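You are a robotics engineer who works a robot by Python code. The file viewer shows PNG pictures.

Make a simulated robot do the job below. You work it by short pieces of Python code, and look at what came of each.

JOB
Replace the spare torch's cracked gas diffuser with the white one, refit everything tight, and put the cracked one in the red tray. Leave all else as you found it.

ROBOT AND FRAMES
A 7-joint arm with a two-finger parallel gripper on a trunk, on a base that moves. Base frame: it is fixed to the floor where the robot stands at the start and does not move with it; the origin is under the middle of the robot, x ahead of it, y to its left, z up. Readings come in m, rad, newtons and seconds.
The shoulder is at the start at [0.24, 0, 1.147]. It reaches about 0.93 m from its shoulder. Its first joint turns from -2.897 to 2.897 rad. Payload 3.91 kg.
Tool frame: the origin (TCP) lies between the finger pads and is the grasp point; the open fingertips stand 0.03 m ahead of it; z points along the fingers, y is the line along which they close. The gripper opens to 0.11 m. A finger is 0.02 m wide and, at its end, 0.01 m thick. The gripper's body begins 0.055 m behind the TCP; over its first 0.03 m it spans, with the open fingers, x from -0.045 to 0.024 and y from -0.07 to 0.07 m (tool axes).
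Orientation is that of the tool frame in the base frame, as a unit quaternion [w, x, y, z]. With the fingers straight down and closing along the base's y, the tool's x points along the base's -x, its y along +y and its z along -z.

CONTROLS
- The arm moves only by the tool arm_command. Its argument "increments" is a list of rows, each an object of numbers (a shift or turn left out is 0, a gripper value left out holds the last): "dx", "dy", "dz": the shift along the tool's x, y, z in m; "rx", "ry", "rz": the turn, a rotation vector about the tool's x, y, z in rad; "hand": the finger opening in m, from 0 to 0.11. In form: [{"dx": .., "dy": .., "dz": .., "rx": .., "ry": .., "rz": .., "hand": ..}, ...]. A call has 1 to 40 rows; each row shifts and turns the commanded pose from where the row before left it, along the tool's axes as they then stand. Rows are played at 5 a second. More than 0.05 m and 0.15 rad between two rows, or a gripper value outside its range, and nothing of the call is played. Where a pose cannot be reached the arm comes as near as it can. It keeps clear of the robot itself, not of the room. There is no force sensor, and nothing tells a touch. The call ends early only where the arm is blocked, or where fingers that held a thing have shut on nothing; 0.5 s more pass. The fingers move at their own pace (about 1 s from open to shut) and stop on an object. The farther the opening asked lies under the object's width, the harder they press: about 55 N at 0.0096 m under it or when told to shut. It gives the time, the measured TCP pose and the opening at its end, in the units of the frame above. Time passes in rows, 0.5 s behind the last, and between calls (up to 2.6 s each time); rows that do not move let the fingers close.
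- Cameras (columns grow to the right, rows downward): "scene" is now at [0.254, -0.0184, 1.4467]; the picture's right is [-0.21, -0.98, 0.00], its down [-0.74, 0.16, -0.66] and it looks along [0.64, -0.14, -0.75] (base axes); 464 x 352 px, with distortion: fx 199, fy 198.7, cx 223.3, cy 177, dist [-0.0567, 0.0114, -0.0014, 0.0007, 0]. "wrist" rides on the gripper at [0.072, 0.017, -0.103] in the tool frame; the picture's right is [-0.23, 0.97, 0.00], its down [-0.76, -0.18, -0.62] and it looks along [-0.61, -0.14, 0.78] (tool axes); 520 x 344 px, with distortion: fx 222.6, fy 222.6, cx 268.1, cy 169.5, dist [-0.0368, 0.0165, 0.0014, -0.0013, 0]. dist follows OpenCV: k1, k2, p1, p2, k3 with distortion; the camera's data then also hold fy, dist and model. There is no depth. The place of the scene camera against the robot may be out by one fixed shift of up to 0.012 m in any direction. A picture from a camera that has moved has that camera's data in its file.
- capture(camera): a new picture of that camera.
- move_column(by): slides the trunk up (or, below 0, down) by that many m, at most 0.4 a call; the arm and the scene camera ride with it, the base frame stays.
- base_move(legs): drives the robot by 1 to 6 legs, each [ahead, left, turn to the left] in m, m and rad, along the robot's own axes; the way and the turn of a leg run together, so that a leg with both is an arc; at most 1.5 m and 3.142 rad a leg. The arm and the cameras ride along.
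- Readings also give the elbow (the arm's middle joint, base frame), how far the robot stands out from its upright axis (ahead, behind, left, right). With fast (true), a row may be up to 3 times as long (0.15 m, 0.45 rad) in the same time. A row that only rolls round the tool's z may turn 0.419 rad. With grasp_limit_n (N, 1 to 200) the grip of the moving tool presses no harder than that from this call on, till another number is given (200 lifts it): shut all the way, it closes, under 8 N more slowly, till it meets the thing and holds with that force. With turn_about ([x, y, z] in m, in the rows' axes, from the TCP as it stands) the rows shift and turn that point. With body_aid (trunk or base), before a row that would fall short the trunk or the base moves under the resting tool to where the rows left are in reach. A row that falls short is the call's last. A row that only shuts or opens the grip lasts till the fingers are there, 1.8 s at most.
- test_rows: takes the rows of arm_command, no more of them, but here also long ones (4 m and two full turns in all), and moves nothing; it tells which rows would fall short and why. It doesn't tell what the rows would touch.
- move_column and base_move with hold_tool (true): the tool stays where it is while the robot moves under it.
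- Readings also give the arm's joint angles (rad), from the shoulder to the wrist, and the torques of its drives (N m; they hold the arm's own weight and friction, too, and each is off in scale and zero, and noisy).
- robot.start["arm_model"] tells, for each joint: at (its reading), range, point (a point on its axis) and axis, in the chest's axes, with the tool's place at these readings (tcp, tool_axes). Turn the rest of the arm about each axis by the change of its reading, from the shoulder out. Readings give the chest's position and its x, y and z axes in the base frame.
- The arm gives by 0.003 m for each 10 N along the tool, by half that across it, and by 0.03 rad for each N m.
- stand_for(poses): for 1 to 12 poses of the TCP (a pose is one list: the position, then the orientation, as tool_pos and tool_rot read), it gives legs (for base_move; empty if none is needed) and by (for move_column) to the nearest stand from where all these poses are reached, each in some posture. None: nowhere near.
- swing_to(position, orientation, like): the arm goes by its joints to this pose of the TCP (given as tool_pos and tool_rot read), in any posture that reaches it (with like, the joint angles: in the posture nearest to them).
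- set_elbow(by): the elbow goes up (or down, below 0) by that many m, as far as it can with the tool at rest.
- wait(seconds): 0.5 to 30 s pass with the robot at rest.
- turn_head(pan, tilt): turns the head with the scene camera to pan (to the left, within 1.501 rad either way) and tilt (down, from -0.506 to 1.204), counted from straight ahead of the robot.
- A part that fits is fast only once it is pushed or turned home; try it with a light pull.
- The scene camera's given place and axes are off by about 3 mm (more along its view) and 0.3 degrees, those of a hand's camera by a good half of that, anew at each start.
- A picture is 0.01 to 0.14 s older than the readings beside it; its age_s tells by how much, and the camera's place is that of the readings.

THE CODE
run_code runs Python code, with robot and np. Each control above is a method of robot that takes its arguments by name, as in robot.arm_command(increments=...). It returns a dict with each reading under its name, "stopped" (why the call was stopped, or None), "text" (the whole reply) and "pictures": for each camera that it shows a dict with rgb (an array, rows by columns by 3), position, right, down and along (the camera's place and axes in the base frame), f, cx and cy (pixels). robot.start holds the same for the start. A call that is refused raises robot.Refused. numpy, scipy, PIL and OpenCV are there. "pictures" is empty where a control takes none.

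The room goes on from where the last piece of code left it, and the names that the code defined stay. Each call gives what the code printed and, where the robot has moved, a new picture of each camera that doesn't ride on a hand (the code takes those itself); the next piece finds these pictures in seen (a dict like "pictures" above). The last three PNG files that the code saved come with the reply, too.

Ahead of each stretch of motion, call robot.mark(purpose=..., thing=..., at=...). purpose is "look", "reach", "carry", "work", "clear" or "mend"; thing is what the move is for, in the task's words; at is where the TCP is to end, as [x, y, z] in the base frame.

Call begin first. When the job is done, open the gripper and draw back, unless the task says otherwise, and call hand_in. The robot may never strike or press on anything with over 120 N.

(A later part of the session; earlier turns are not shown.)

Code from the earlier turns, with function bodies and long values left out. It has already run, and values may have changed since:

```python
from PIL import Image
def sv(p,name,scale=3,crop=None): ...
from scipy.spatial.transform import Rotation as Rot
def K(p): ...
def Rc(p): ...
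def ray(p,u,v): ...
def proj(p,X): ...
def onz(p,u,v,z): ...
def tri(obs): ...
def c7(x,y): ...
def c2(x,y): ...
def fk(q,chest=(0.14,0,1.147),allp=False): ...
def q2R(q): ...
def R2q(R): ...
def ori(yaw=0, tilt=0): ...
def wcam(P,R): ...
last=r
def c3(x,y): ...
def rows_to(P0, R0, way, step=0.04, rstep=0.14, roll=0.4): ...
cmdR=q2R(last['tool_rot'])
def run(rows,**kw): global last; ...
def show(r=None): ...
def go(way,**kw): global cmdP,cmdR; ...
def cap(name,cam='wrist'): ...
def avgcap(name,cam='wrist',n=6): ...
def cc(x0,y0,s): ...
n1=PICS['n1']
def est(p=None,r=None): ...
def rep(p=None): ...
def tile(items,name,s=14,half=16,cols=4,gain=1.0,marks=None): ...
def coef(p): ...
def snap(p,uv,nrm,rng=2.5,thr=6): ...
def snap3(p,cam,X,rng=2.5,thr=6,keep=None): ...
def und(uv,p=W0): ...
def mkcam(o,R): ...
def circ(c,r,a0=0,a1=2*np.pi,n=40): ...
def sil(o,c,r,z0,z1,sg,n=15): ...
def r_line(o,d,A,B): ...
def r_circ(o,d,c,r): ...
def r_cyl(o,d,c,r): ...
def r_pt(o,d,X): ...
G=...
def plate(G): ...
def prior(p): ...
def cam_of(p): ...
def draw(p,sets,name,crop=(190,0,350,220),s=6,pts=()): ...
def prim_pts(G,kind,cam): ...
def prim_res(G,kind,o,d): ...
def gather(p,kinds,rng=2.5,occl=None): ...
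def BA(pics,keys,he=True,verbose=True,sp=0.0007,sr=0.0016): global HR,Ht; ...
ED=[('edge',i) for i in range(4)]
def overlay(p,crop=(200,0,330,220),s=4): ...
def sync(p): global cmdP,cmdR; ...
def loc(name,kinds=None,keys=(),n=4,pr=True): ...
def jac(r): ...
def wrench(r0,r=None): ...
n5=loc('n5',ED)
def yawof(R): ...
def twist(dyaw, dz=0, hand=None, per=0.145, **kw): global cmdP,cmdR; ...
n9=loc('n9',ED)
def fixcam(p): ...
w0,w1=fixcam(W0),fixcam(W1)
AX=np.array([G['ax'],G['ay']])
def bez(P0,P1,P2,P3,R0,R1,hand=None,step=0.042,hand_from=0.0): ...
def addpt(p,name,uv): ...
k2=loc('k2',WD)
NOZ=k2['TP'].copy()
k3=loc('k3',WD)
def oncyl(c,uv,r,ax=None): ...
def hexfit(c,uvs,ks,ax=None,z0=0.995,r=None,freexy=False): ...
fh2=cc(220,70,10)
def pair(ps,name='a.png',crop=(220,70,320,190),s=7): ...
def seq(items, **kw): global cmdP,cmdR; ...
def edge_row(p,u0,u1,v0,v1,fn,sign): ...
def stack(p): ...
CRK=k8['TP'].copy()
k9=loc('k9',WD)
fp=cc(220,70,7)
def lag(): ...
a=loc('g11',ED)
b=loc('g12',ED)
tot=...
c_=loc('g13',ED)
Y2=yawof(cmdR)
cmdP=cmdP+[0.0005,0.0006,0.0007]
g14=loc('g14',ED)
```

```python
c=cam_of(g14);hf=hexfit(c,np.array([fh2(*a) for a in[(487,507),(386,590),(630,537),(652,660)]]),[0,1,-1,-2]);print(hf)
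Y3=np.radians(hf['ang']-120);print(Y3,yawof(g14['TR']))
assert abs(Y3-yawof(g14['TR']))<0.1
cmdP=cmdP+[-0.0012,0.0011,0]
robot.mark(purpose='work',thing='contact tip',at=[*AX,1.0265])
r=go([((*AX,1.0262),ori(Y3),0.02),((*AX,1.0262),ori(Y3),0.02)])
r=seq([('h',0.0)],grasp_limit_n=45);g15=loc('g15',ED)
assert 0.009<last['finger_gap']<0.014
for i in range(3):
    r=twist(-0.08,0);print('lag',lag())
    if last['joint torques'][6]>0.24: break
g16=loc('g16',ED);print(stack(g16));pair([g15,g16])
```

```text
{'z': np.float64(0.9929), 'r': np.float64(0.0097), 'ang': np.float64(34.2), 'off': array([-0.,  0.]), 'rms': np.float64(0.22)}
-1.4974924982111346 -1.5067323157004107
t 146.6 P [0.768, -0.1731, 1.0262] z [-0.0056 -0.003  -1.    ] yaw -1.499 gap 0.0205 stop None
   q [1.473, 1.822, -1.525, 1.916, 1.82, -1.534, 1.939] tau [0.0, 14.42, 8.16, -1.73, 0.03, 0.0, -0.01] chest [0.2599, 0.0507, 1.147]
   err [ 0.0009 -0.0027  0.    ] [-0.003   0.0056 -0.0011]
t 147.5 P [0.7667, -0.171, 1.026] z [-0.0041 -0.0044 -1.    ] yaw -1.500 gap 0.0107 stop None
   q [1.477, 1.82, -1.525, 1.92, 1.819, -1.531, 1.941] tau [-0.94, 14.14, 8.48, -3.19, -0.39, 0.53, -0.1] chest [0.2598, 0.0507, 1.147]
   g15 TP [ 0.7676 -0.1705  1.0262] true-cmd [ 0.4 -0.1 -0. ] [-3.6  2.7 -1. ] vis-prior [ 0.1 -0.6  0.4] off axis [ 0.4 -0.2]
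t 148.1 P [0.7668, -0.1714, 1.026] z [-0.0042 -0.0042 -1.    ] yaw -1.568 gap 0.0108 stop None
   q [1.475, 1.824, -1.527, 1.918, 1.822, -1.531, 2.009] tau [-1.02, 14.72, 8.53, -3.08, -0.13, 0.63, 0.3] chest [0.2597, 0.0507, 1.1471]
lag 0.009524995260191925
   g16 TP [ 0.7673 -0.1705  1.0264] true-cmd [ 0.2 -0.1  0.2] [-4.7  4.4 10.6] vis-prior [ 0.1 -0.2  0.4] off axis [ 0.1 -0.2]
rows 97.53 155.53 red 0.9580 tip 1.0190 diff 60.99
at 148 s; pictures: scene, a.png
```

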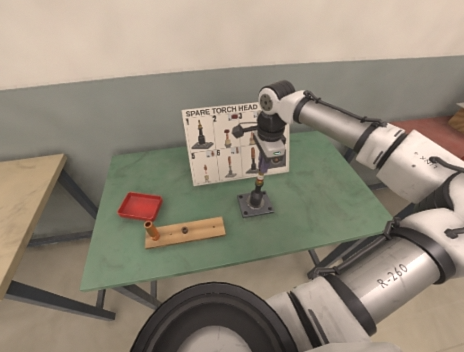

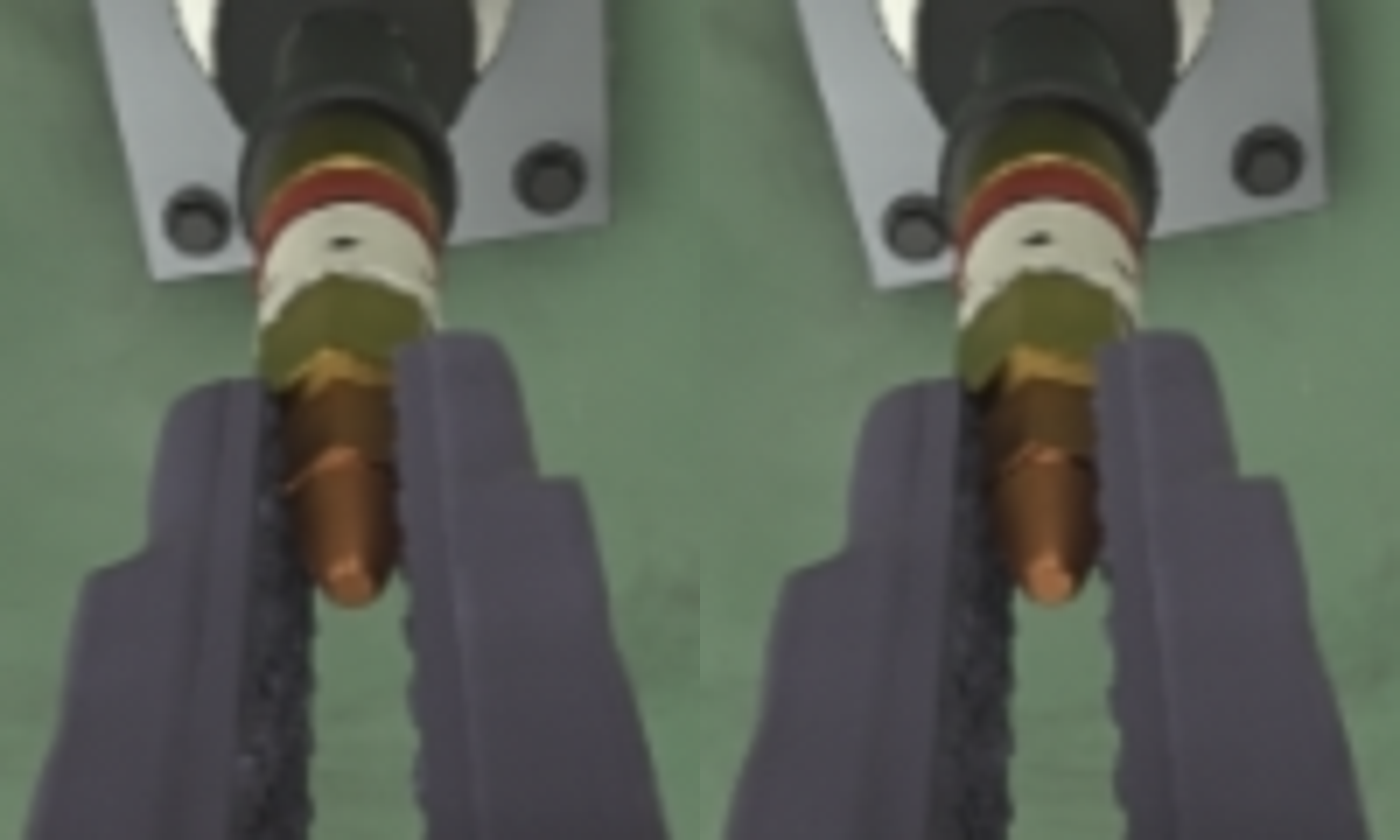

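```python
robot.mark(purpose='clear',thing='contact tip',at=[*AX,1.062])
r=go([(cmdP.copy(),cmdR,0.026),((*AX,1.062),cmdR,0.04,0.02)],grasp_limit_n=200)
g17=loc('g17',ED);print(stack(g17))
robot.mark(purpose='reach',thing='nozzle of the spare torch',at=NOZ.tolist())
NT3=onz(cam_of(k3),*c2(542,244),0.9);print('nozzle top',NT3,NOZ)
PN=NT3[:2]
way=bez(cmdP,(0.758,-0.12,1.11),(*PN,1.06),(*PN,0.958),cmdR,ori(0),hand=0.048)+[((*PN,0.946),ori(0),None)]
t=robot.test_rows(increments=rows_to(cmdP,cmdR,way))['text'];print(t)
assert t.startswith('every')
r=go(way)
m1=loc('m1');pair([g17,k3,m1],crop=(230,50,310,170),s=6)
```

```text
t 149.6 P [0.7668, -0.1723, 1.0598] z [-0.0043 -0.0042 -1.    ] yaw -1.576 gap 0.0398 stop None
   q [1.478, 1.874, -1.475, 1.89, 1.885, -1.569, 1.998] tau [-0.6, 13.79, 7.61, -2.57, 0.01, -0.04, -0.02] chest [0.2594, 0.0497, 1.1457]
   err [-0.0003 -0.0019 -0.0022] [-0.0042  0.0043  0.001 ]
   g17 TP [ 0.7677 -0.1707  1.0608] true-cmd [ 0.6 -0.3 -1.2] [-4.8  3.3  3.1] vis-prior [0.6 0.2 0.5] off axis [ 0.5 -0.3]
rows 83.51 127.81 red 0.9585 tip 1.0187 diff 60.24
nozzle top [0.7065 0.2018 0.9   ] [0.707  0.2021 0.8564]
every row is in reach
t 152.6 P [0.707, 0.2003, 0.9445] z [-0.    -0.004 -1.   ] yaw -0.006 gap 0.0481 stop None
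   q [0.698, 1.744, -1.648, 2.234, 1.658, -1.408, 1.527] tau [0.21, 12.68, 7.65, -0.66, 0.04, -0.01, -0.01] chest [0.2595, 0.0507, 1.1463]
   err [ 0.0005 -0.0015 -0.0015] [-0.004  0.    -0.006]
   m1 TP [0.7068 0.2011 0.9446] true-cmd [ 0.3 -0.7 -1.4] [-4.4 -1.6 -4.7] vis-prior [0. 0. 0.] off axis [-60.4 371.4]
at 153 s; pictures: scene, a.png
```

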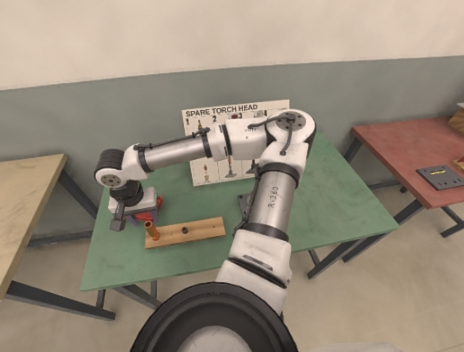

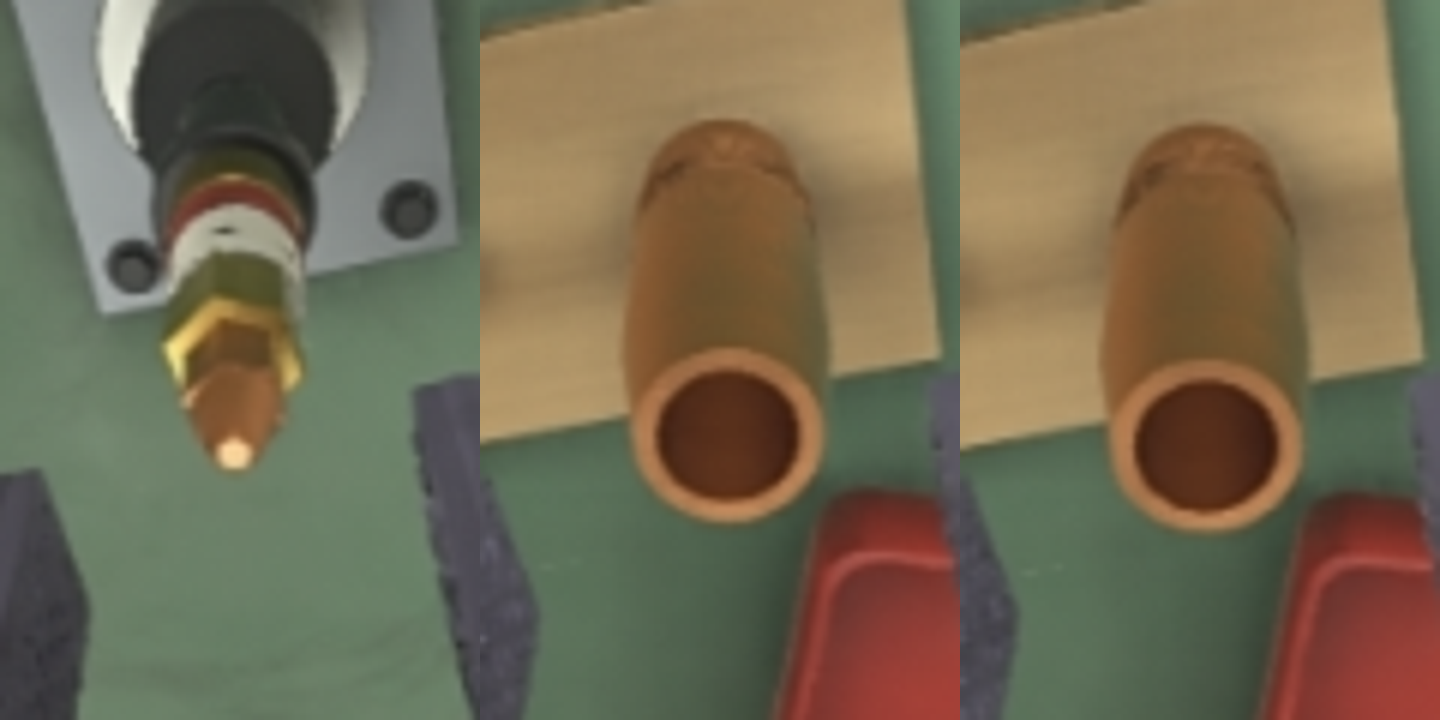

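```python
cmdP=cmdP+[0.0002,-0.0005,-0.0012]
PN=np.array([0.7067,0.2018])
r=go([((*PN,0.87),ori(0),0.04,0.03),((*PN,0.8565),ori(0),0.038,0.008)])
m2=loc('m2');pair([k2,m2],crop=(220,90,320,215))
G.update(qx=PN[0],qy=PN[1],qz=0.811)
QS=[('sil','qx','qy','nr',0.845,0.875,sg) for sg in(1,-1)]
def rim(p): return edge_row(p,267.5,270.5,100,109,lambda r,g,b:g,-1)
print(rim(k2),rim(m2))
```

```text
t 154.2 P [0.7071, 0.2011, 0.8563] z [-0.002 -0.004 -1.   ] yaw -0.006 gap 0.0371 stop None
   q [0.66, 1.634, -1.848, 2.204, 1.454, -1.314, 1.555] tau [-0.1, 13.28, 7.49, 0.75, 0.11, -0.12, -0.07] chest [0.2601, 0.05, 1.1455]
   err [ 0.0004 -0.0007 -0.0002] [-0.004  0.002 -0.006]
   m2 TP [0.7066 0.2012 0.8564] true-cmd [-0.1 -0.6 -0.1] [-4.6 -0.  -4.6] vis-prior [0. 0. 0.] off axis [-60.6 371.5]
104.39999999999975 104.39999999999975
at 154 s; pictures: scene, a.png
```

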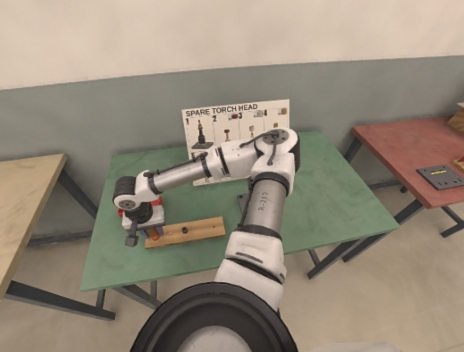

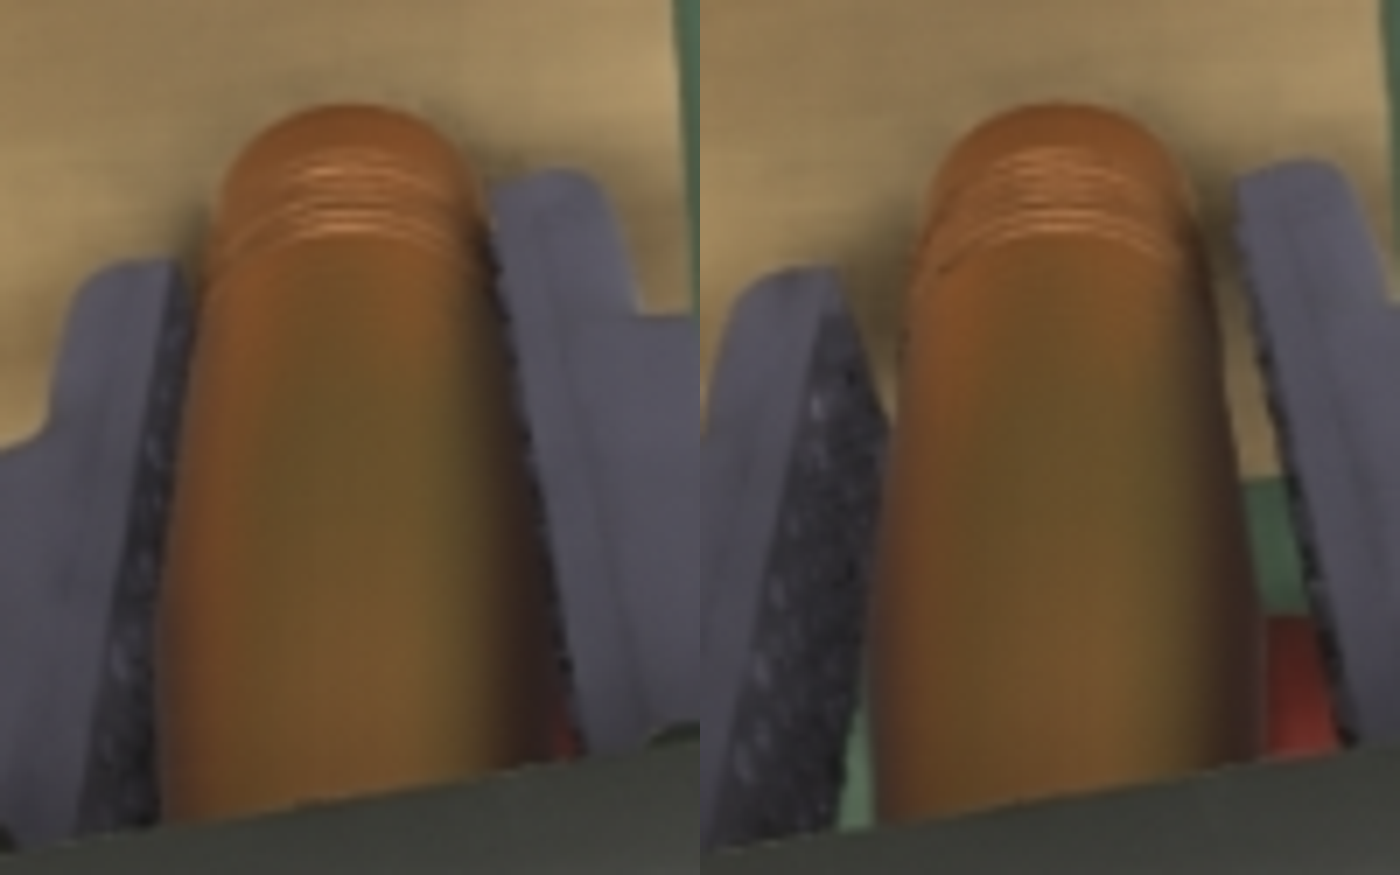

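```python
r=seq([('h',0.0)]);assert 0.027<last['finger_gap']<0.03
robot.mark(purpose='carry',thing='nozzle of the spare torch',at=[*AX,0.978])
p0=np.array([*cmdP[:2],0.875])
way=[(p0,ori(0),None,0.01)]+bez(p0,(*p0[:2],1.06),(0.758,-0.13,1.17),(*AX,1.092),cmdR,ori(0.3))+[((*AX,1.078),ori(0.3),None,0.007)]
print(np.array([w_[0] for w_ in way])[-6:])
t=robot.test_rows(increments=rows_to(cmdP,cmdR,way))['text'];print(t)
assert t.startswith('every')
r=go(way);free=last
m3=loc('m3',ED);print(rim(m3));pair([n9,m3],crop=(220,40,320,170))
```

```text
t 155.0 P [0.7071, 0.2012, 0.8564] z [-0.002 -0.004 -1.   ] yaw -0.006 gap 0.0288 stop None
   q [0.66, 1.634, -1.848, 2.204, 1.454, -1.314, 1.555] tau [0.26, 12.5, 7.25, 0.59, 0.0, -0.07, -0.06] chest [0.2601, 0.0501, 1.1455]
[[ 0.7475 -0.0567  1.1117]
 [ 0.7533 -0.0917  1.1168]
 [ 0.7585 -0.1232  1.1166]
 [ 0.7633 -0.1507  1.1096]
 [ 0.7671 -0.1704  1.092 ]
 [ 0.7671 -0.1704  1.078 ]]
every row is in reach
t 159.1 P [0.7673, -0.1712, 1.0791] z [-0.0034 -0.0045 -1.    ] yaw 0.297 gap 0.0288 stop None
   q [1.452, 1.752, -1.347, 1.873, 1.812, -1.73, 0.161] tau [-0.21, 15.08, 8.98, -2.17, 0.05, -0.12, -0.1] chest [0.26, 0.0492, 1.1475]
   err [ 0.0002 -0.0008  0.0011] [-0.0046  0.0034 -0.0029]
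   m3 TP [ 0.7679 -0.1708  1.0787] true-cmd [ 0.8 -0.3  0.7] [-4.2  2.4 -1.9] vis-prior [ 0.2 -0.4 -0.1] off axis [ 0.7 -0.4]
101.7499999999999
at 159 s; pictures: scene, a.png
```

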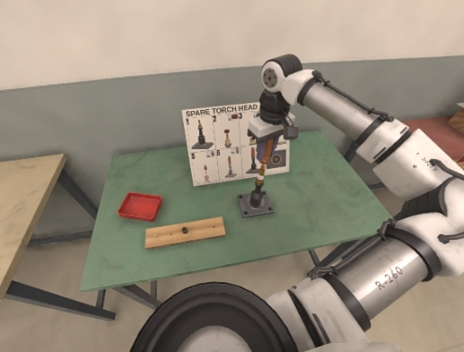

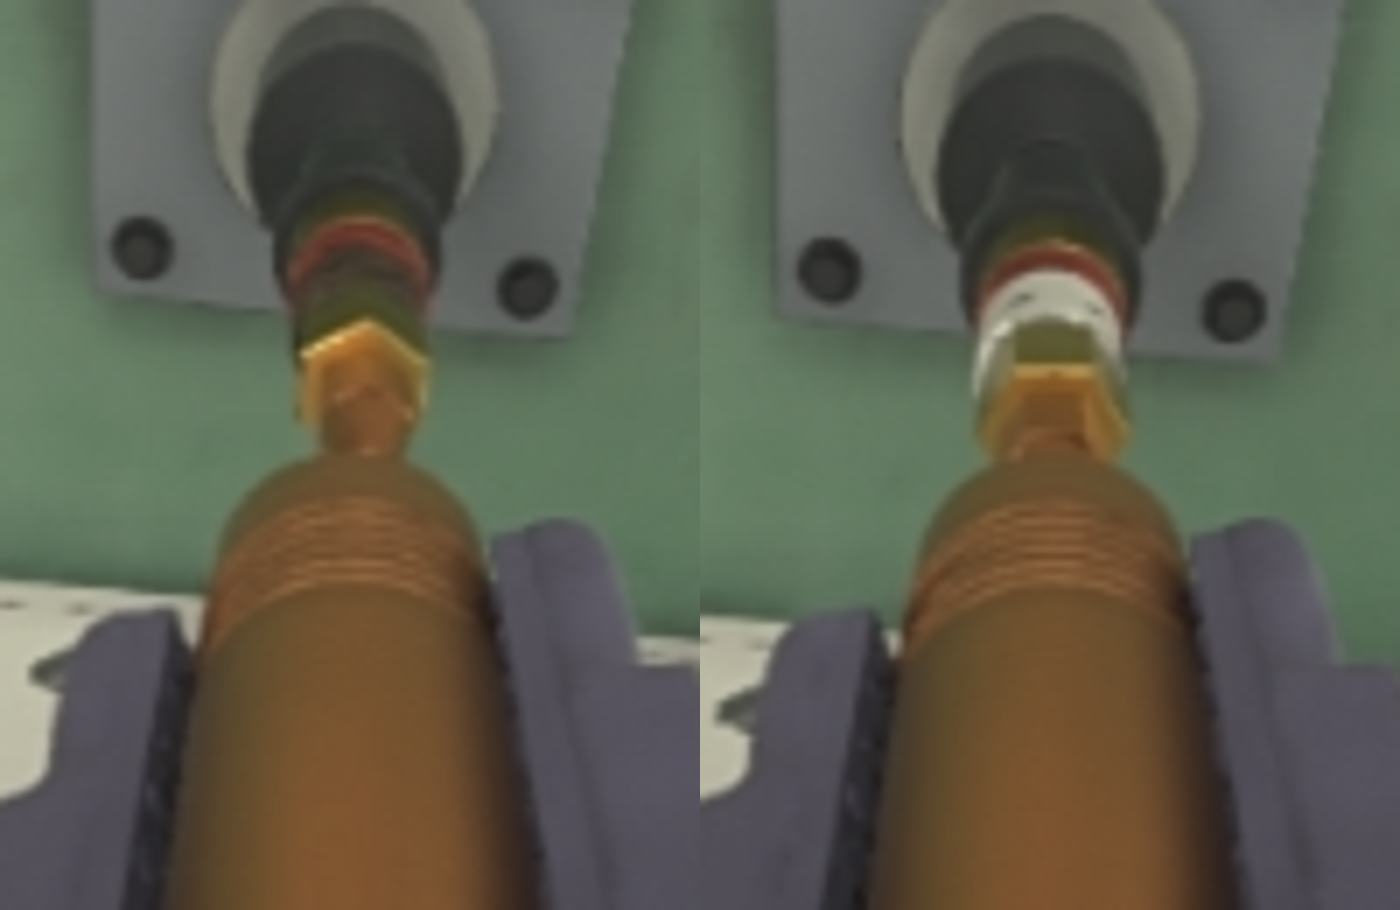

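```python
cmdP=cmdP+[0.0005,-0.0004,0.0005];cmdR=Rot.from_rotvec([-0.002,0.001,0])*cmdR
r=go([((*AX,1.05),ori(0.3),None,0.014),((*AX,1.03),ori(0.3),None,0.007)]);print(wrench(free))
m4=loc('m4',ED)
assert wrench(free)[2]>-5
free=last
e=(m4['TP']+m4['TR'].apply([0,0,0.0455]))[:2]-AX;print('rim off',e*1e3)
if np.linalg.norm(e)>0.0003: cmdP[:2]+=0.7*e
r=go([((*AX,1.018),ori(0.3),None,0.004)]);print(wrench(free))
m5=loc('m5',ED);print('rim off',((m5['TP']+m5['TR'].apply([0,0,0.0455]))[:2]-AX)*1e3)
pair([m4,m5],crop=(220,40,320,170))
```

```text
t 160.7 P [0.767, -0.1708, 1.0301] z [-0.0006  0.004  -1.    ] yaw 0.297 gap 0.0288 stop None
   q [1.464, 1.695, -1.426, 1.915, 1.742, -1.663, 0.169] tau [-0.01, 14.91, 9.01, -0.97, -0.03, -0.03, -0.08] chest [0.2602, 0.0502, 1.146]
   err [-0.0001 -0.0004  0.0001] [ 0.004   0.0006 -0.0029]
[-4.32  1.86 -1.22 -0.41 -1.   -0.02]
   m4 TP [ 0.768  -0.1702  1.03  ] true-cmd [0.9 0.2 0. ] [ 4.   1.  -2.4] vis-prior [ 0.5 -0.2  0.4] off axis [0.8 0.2]
rim off [0.8492 0.4123]
t 161.7 P [0.7665, -0.1719, 1.0188] z [-0.0006  0.004  -1.    ] yaw 0.297 gap 0.0288 stop None
   q [1.468, 1.676, -1.443, 1.923, 1.719, -1.651, 0.169] tau [0.25, 15.16, 9.05, -0.96, 0.01, -0.03, -0.06] chest [0.2602, 0.0502, 1.146]
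   err [-0.0006 -0.0015  0.0008] [ 0.004   0.0006 -0.0029]
[-0.72 -0.13  0.31  0.06 -0.12 -0.02]
   m5 TP [ 0.7668 -0.1712  1.0177] true-cmd [-0.4 -0.7 -0.3] [ 4.9 -0.  -1.4] vis-prior [-0.1 -0.4 -0.1] off axis [-0.4 -0.8]
rim off [-0.3794 -0.5063]
at 162 s; pictures: scene, a.png
```

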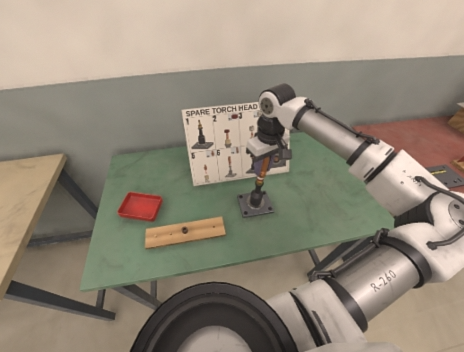

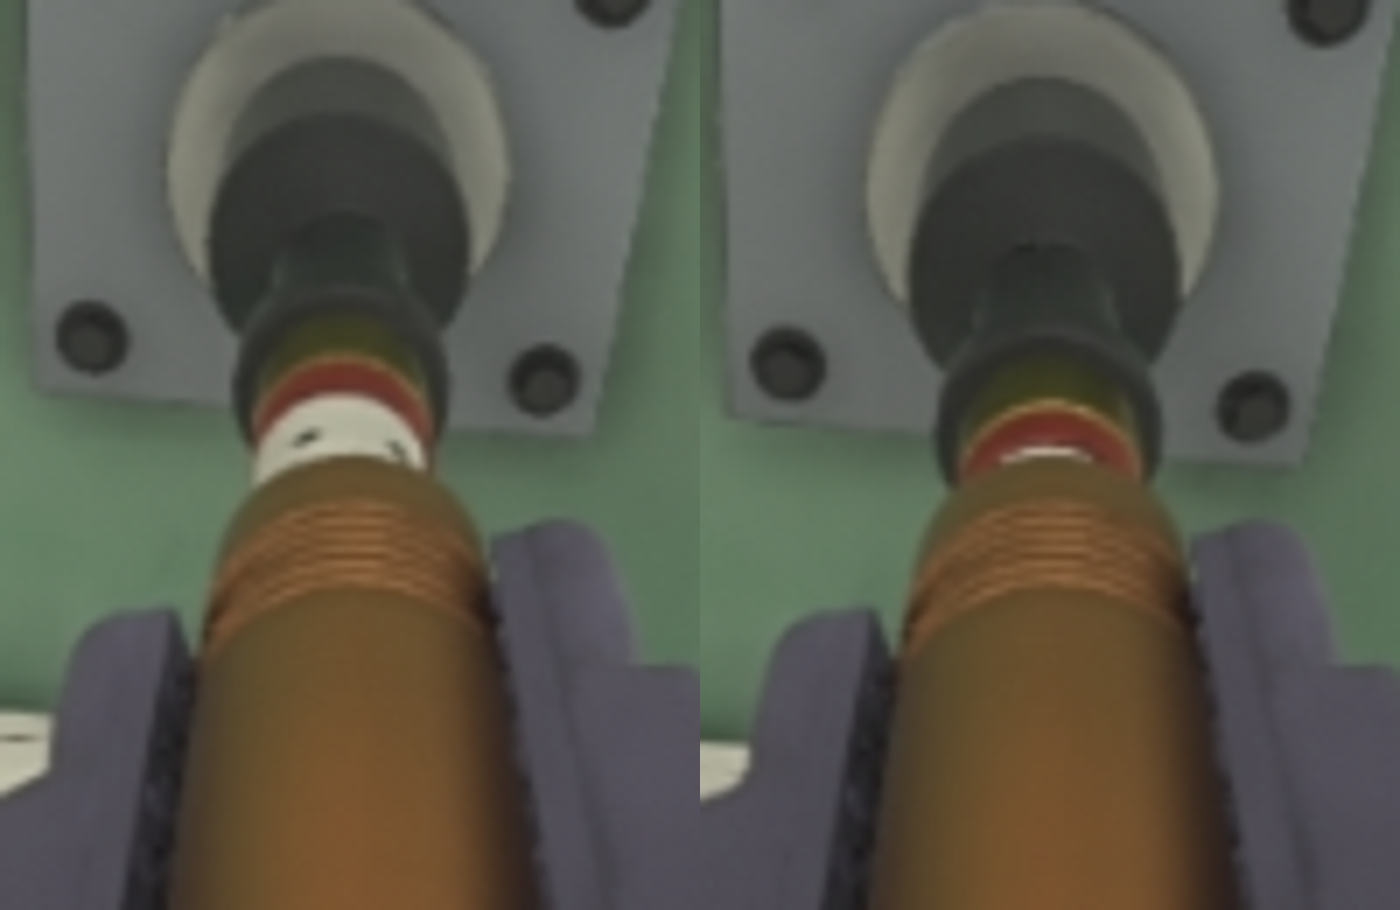

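```python
cmdP=cmdP+[-0.0002,-0.0004,0]
r=go([((*AX,1.001),ori(0.3),None,0.0045)]);print(wrench(free))
m6=loc('m6',ED)
if wrench(free)[2]>-6:
    r=go([((*AX,0.989),ori(0.3),None,0.003)]);print(wrench(free))
m7=loc('m7',ED);pair([m6,m7],crop=(220,40,320,170))
```

```text
t 163.0 P [0.7663, -0.1716, 1.0009] z [-0.0026  0.0037 -1.    ] yaw 0.297 gap 0.0288 stop None
   q [1.471, 1.651, -1.47, 1.936, 1.686, -1.634, 0.175] tau [0.01, 14.73, 9.29, -0.95, 0.14, -0.17, -0.09] chest [0.2602, 0.0502, 1.146]
   err [-0.0008 -0.0012 -0.0001] [ 0.0037  0.0026 -0.0029]
[-0.28  0.01  0.86  0.1   0.14  0.01]
   m6 TP [ 0.7664 -0.1706  1.001 ] true-cmd [-0.7 -0.1  0. ] [ 3.9  0.6 -1.2] vis-prior [ 0.3 -0.1  0.1] off axis [-0.8 -0.2]
t 164.0 P [0.7665, -0.1713, 0.9905] z [-0.0006  0.004  -1.    ] yaw 0.297 gap 0.0288 stop None
   q [1.47, 1.641, -1.494, 1.939, 1.665, -1.616, 0.176] tau [-0.67, 13.67, 8.16, -0.06, 0.34, -0.06, -0.04] chest [0.2605, 0.0496, 1.1475]
   err [-0.0006 -0.0009  0.0015] [ 0.004   0.0006 -0.0029]
[-1.06  2.23 -2.46 -0.12 -0.03 -0.04]
   m7 TP [ 0.767  -0.1707  0.9905] true-cmd [-0.1 -0.3  1.5] [ 1.8  0.1 -2.4] vis-prior [-0.6  0.3 -0. ] off axis [-0.2 -0.4]
at 164 s; pictures: scene, a.png
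```

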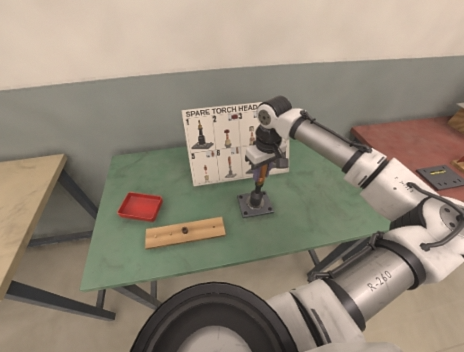

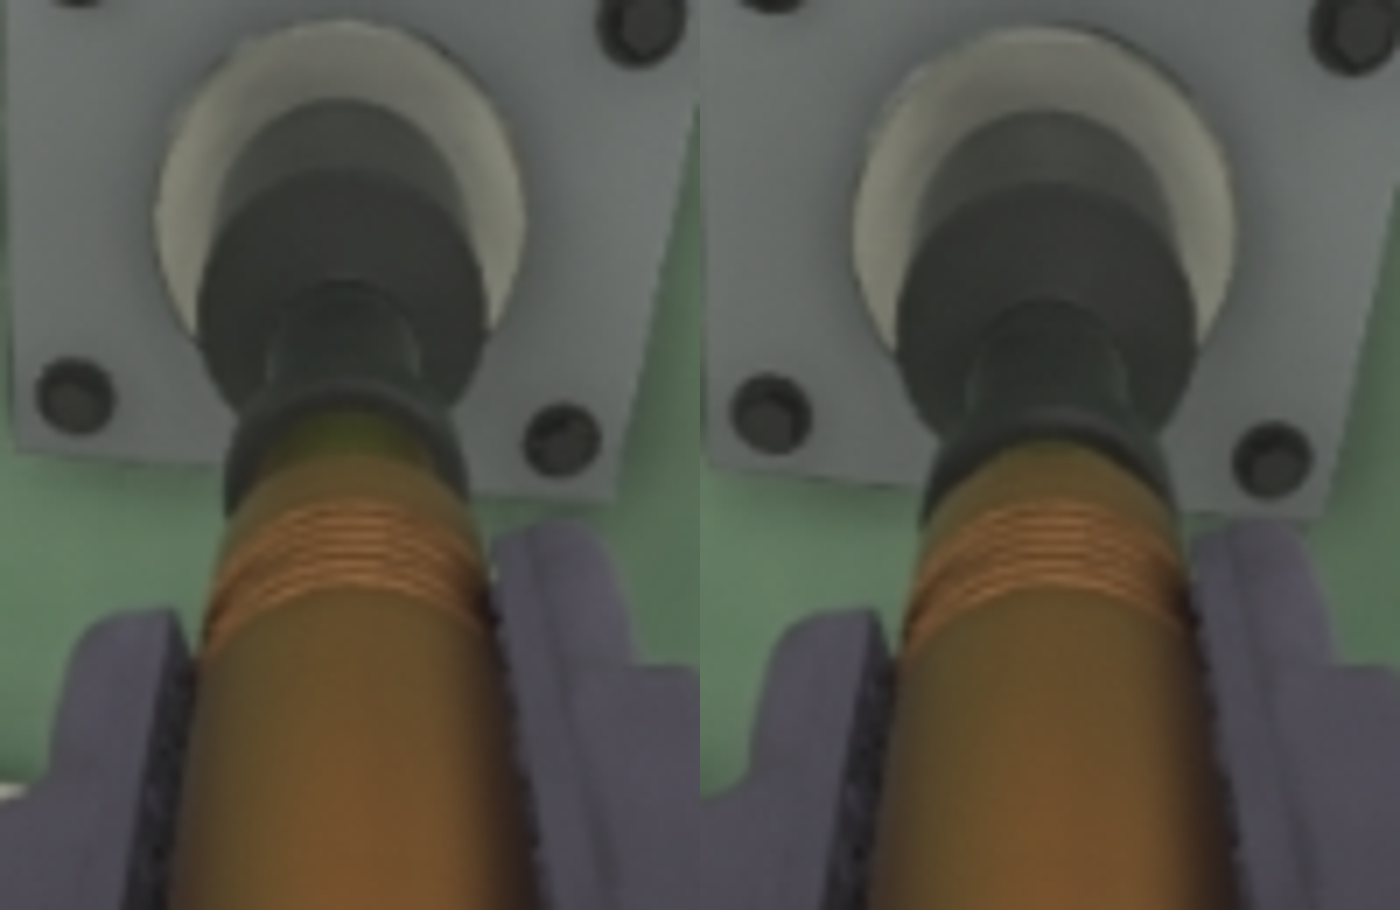

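```python
robot.mark(purpose='work',thing='nozzle of the spare torch',at=[*AX,0.9785])
r=go([((*AX,0.9735),ori(-0.5),None,0.003)]);print(wrench(free))
m8=loc('m8',ED);pair([n5,m8],crop=(220,40,320,170))
```

```text
t 165.6 P [0.7661, -0.1717, 0.9783] z [ 0.0039 -0.001  -1.    ] yaw -0.499 gap 0.0288 stop None
   q [1.47, 1.655, -1.534, 1.944, 1.66, -1.574, 0.974] tau [-1.22, 10.63, 4.31, -0.02, 0.75, 0.24, 0.19] chest [0.2592, 0.0495, 1.1478]
   err [-0.001  -0.0013  0.0048] [-0.001  -0.0039  0.0008]
[  1.21   2.96 -12.66   0.22   0.35  -0.27]
   m8 TP [ 0.7668 -0.1705  0.9785] true-cmd [-0.4 -0.   5. ] [-1.7 -2.5  1.7] vis-prior [ 0.5  0.  -0.3] off axis [-0.4 -0.1]
at 166 s; pictures: scene, a.png
```

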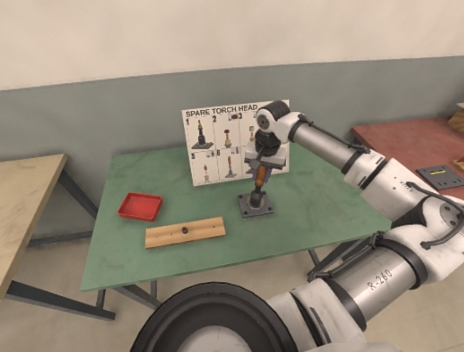

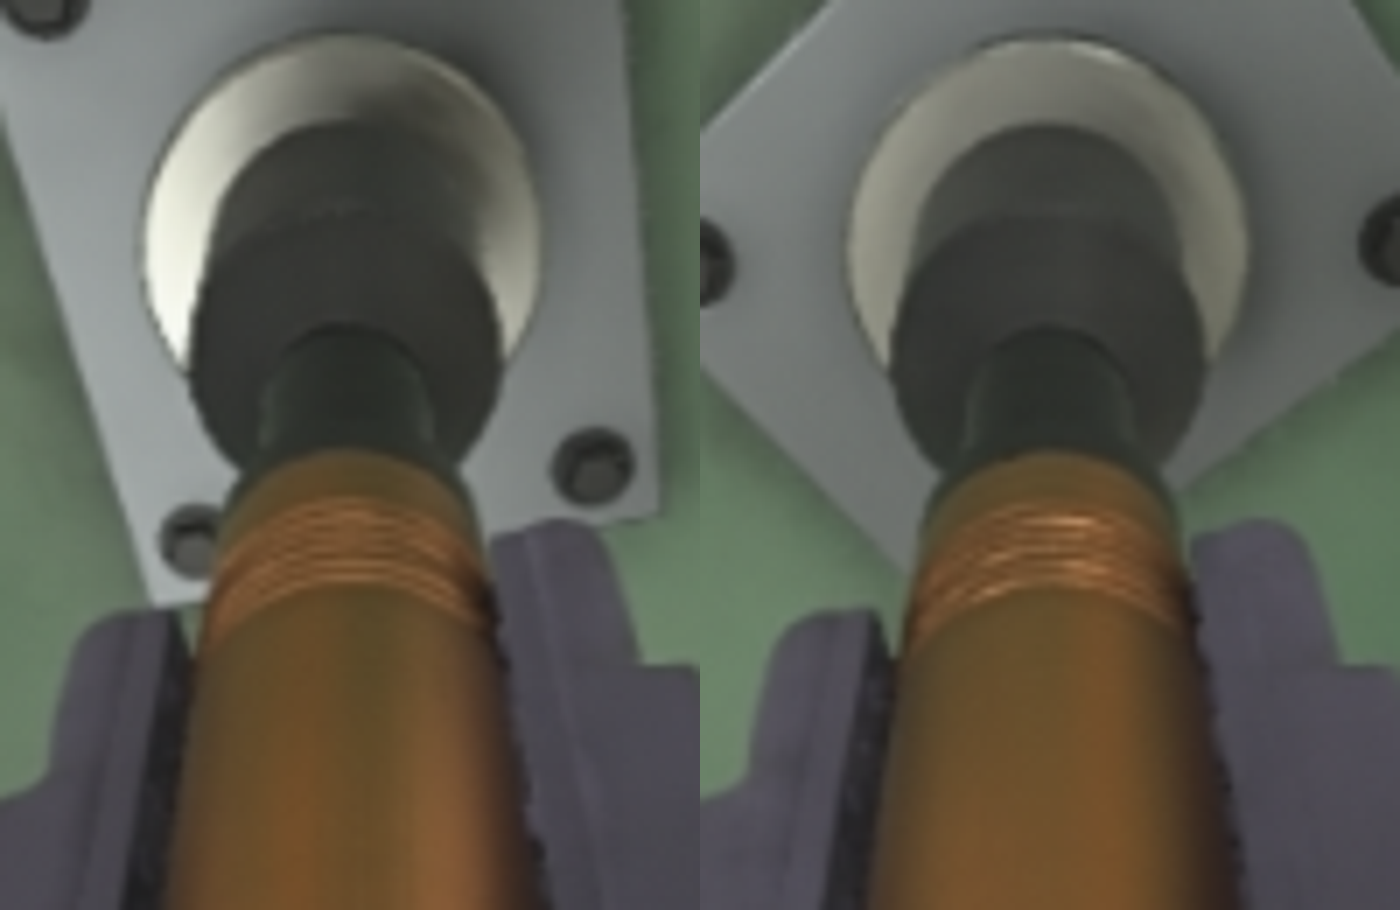

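```python
r=go([((*AX,0.968),ori(-0.6),None,0.003)]);print(wrench(free))
m9=loc('m9',ED)
r=go([((*AX,0.9805),ori(-0.6),None,0.0045)]);print(wrench(free))
m10=loc('m10',ED);pair([m8,m9,m10],crop=(230,40,310,170),s=6)
```

```text
t 166.2 P [0.7661, -0.1717, 0.9783] z [ 0.0013 -0.0025 -1.    ] yaw -0.590 gap 0.0288 stop None
   q [1.47, 1.651, -1.534, 1.943, 1.658, -1.574, 1.063] tau [-0.86, 8.1, -0.23, 0.38, 0.44, 0.03, 0.23] chest [0.259, 0.0514, 1.1459]
   err [-0.001  -0.0013  0.0103] [-0.0025 -0.0013  0.0096]
[  0.14   2.75 -24.2   -0.11   0.18  -0.31]
   m9 TP [ 0.767  -0.1705  0.9782] true-cmd [-0.2 -0.  10.2] [-1.9 -1.5 11.5] vis-prior [ 0.6 -0.9  0.6] off axis [-0.2 -0.1]
t 166.9 P [0.7662, -0.1716, 0.9783] z [ 0.0007 -0.0044 -1.    ] yaw -0.599 gap 0.0288 stop None
   q [1.473, 1.653, -1.529, 1.948, 1.658, -1.58, 1.075] tau [-0.52, 15.77, 10.01, 0.9, 1.07, -0.32, 0.11] chest [0.261, 0.0491, 1.1463]
   err [-0.0009 -0.0012 -0.0022] [-0.0044 -0.0007  0.0008]
[-5.07  4.51  4.37 -0.09 -0.26 -0.19]
   m10 TP [ 0.7672 -0.1703  0.9784] true-cmd [ 0.   0.1 -2.1] [-3.8 -0.3  2.8] vis-prior [-0.1  0.5 -0.2] off axis [-0.1  0.1]
at 167 s; pictures: scene, a.png
```

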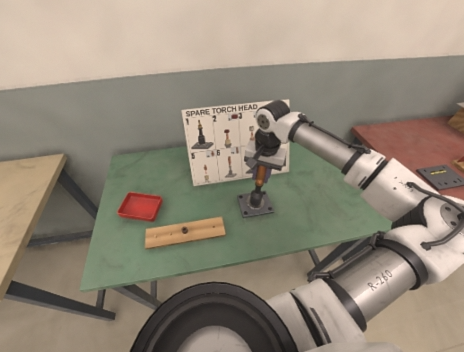

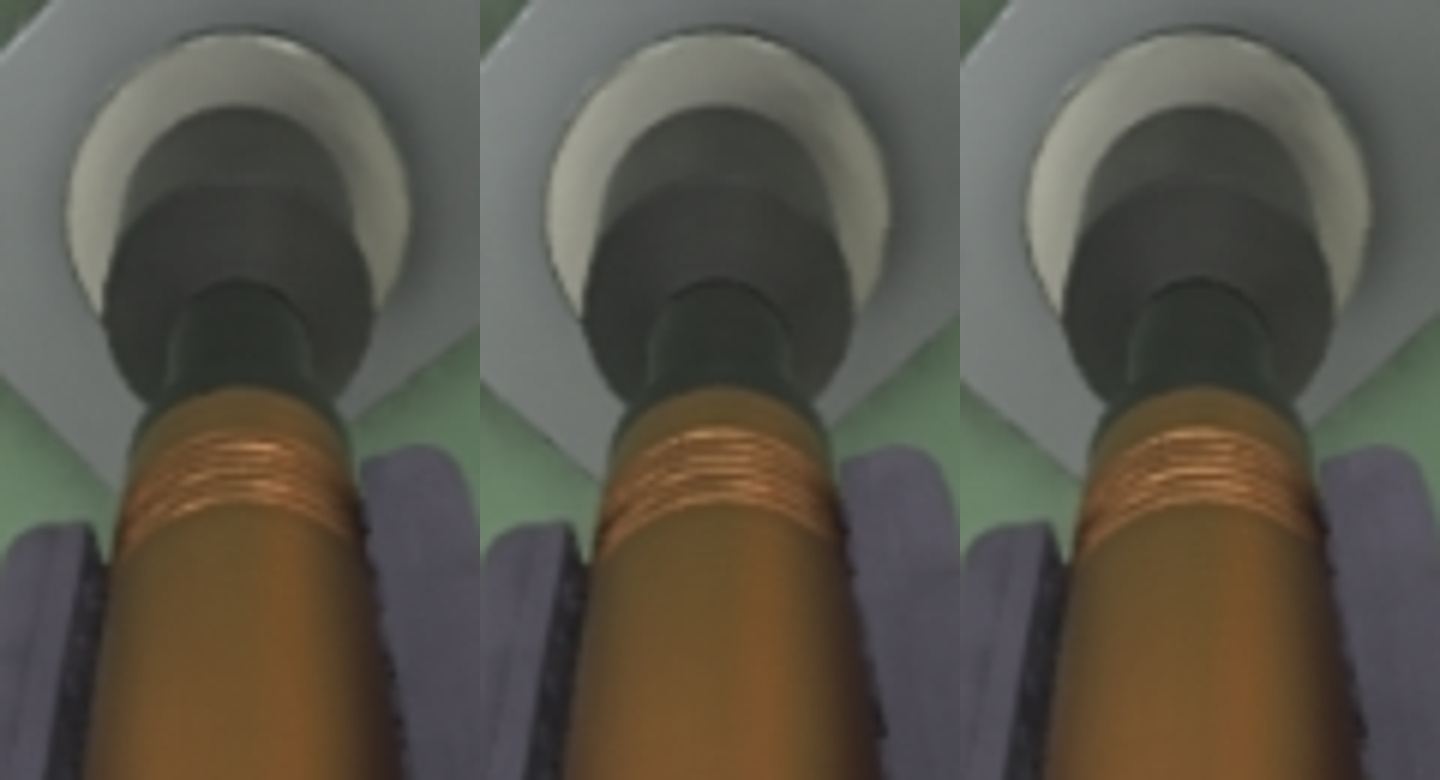

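```python
robot.mark(purpose='clear',thing='nozzle of the spare torch',at=[*AX,1.066])
r=go([((*AX,0.978),ori(-0.6),None),((*AX,0.978),ori(-0.6),0.048),((*AX,1.066),ori(-0.6),0.048,0.03)])
G['nz2']=G['nz'];NT2=[('circ','ax','ay','nz2','nri')]
m11=loc('m11',ED+NT2,keys=['nz2']);print(G['nz'],G['nz2']);pair([n1,m11],crop=(230,20,330,140))
tr=[onz(cam_of(k3),*c2(*a),0.828) for a in[(573,265),(797,300),(550,402)]];print(tr)
print([tri([(cam_of(k3),*c2(*a)),(w1,*c2(*b))]) for a,b in[((575,283),(544,270)),((795,312),(661,284)),((552,400),(533,338))]])
print([onz(w1,*c2(*b),0.825) for b in[(544,270),(661,284),(533,338),(641,349)]])
```

```text
t 168.7 P [0.7659, -0.1702, 1.0663] z [ 0.005   0.0026 -1.    ] yaw -0.599 gap 0.0475 stop None
   q [1.47, 1.756, -1.379, 1.894, 1.81, -1.686, 1.054] tau [-0.17, 14.4, 7.79, -1.7, -0.02, -0.07, -0.02] chest [0.2607, 0.0495, 1.1458]
   err [-0.0012  0.0002  0.0003] [ 0.0026 -0.005   0.0014]
   m11 TP [ 0.7665 -0.1697  1.0654] true-cmd [-0.6  0.7 -0.6] [ 2.4 -3.8  2.2] vis-prior [ 0.2  0.5 -0.3] off axis [-0.7  0.6]
1.02184920081665 1.0218998980160738
[array([0.7581, 0.2089, 0.828 ]), array([0.8111, 0.3365, 0.828 ]), array([0.8637, 0.1735, 0.828 ])]
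[(array([0.7947, 0.2067, 0.7871]), [0.00048506475989697174, 0.0004850647598972398]), (array([0.8249, 0.34  , 0.8215]), [0.0005955683447383836, 0.00059556834473811]), (array([0.8682, 0.1748, 0.8219]), [0.000661129249944288, 0.0006611292499442477])]
[array([0.7729, 0.2111, 0.825 ]), array([0.8219, 0.3396, 0.825 ]), array([0.8657, 0.1761, 0.825 ]), array([0.9156, 0.3083, 0.825 ])]
at 169 s; pictures: scene, a.png
```

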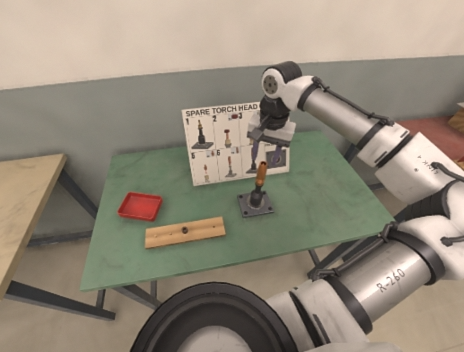

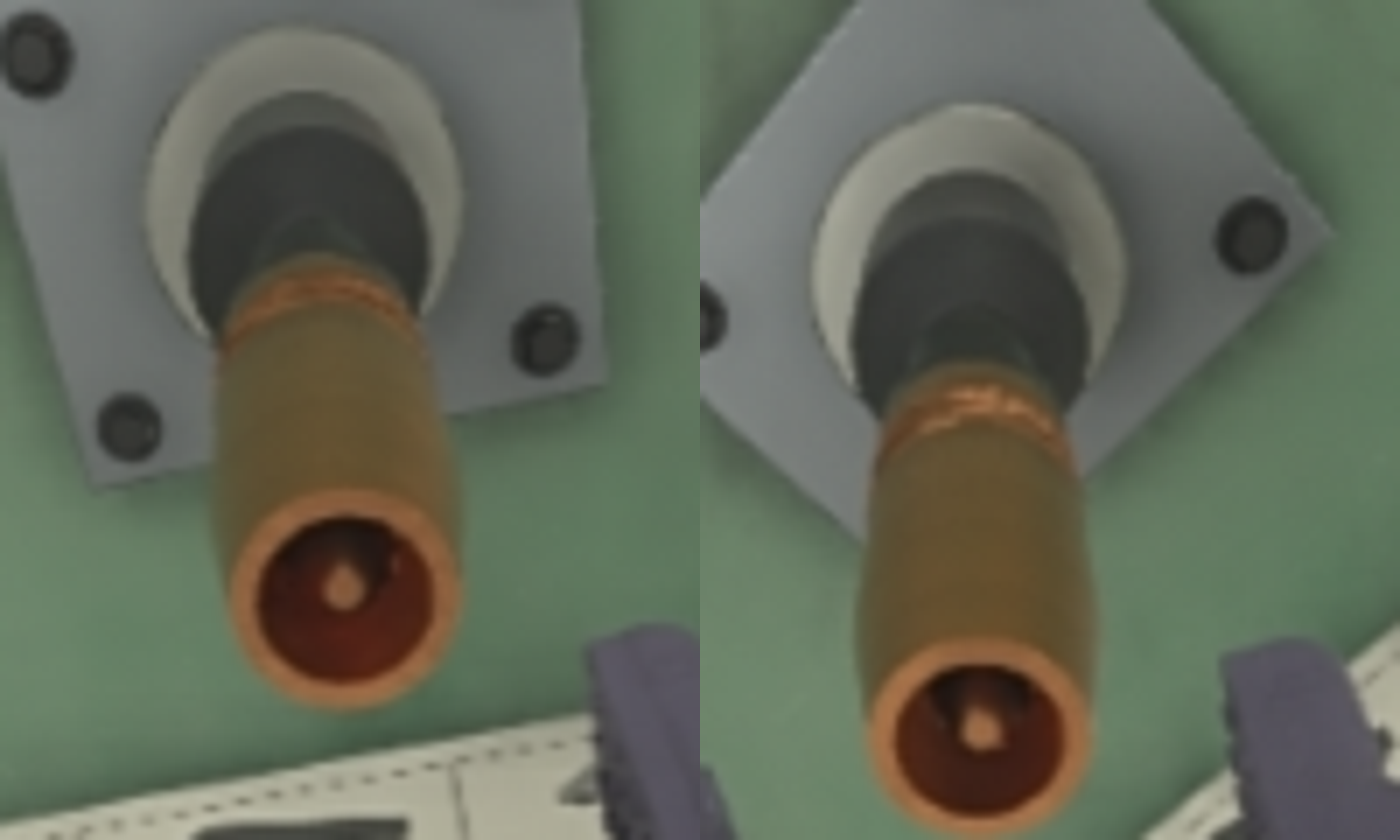

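```python
YT=-0.37
PK=onz(cam_of(k9),*fp(339,320),0.8285)[:2];print(PK,CRK)
robot.mark(purpose='reach',thing='cracked gas diffuser',at=[*PK,0.8455])
way=bez(cmdP,(0.755,-0.09,1.09),(*PK,1.02),(*PK,0.88),cmdR,ori(YT),hand=0.034,hand_from=0.3)+[((*PK,0.87),ori(YT),None)]
t=robot.test_rows(increments=rows_to(cmdP,cmdR,way))['text'];print(t)
assert t.startswith('every')
r=go(way)
t1=loc('t1');G.update(kx=PK[0],ky=PK[1])
KD=[('circ','kx','ky','wz','wri')]
t1=loc('t1',KD,keys=['kx','ky']);print((np.array([G['kx'],G['ky']])-t1['TP'][:2])*1e3)
Image.fromarray(overlay(t1,(220,70,320,190),7)).save('a.png');sv(t1,'w.png',2)
```

```text
[0.7064 0.1014] [0.7053 0.1014 0.8456]
every row is in reach
t 171.5 P [0.7054, 0.1021, 0.8688] z [-0.0023 -0.0016 -1.    ] yaw -0.374 gap 0.0336 stop None
   q [0.983, 1.607, -1.813, 2.302, 1.436, -1.367, 1.703] tau [0.18, 12.41, 7.39, 1.01, 0.01, -0.03, 0.01] chest [0.2605, 0.0495, 1.1465]
   err [-0.001   0.0007 -0.0012] [-0.0016  0.0023 -0.004 ]
   t1 TP [0.7061 0.1027 0.8685] true-cmd [-0.3  1.2 -1.5] [-0.5  1.  -4.3] vis-prior [0. 0. 0.] off axis [-61.1 273. ]
   t1 TP [0.7061 0.1027 0.8683] true-cmd [-0.3  1.2 -1.7] [-0.4  1.1 -4.3] vis-prior [ 0.   0.  -0.3] off axis [-61.1 273. ]
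[ 0.3358 -0.9827]
at 172 s; pictures: scene, a.png, w.png
```

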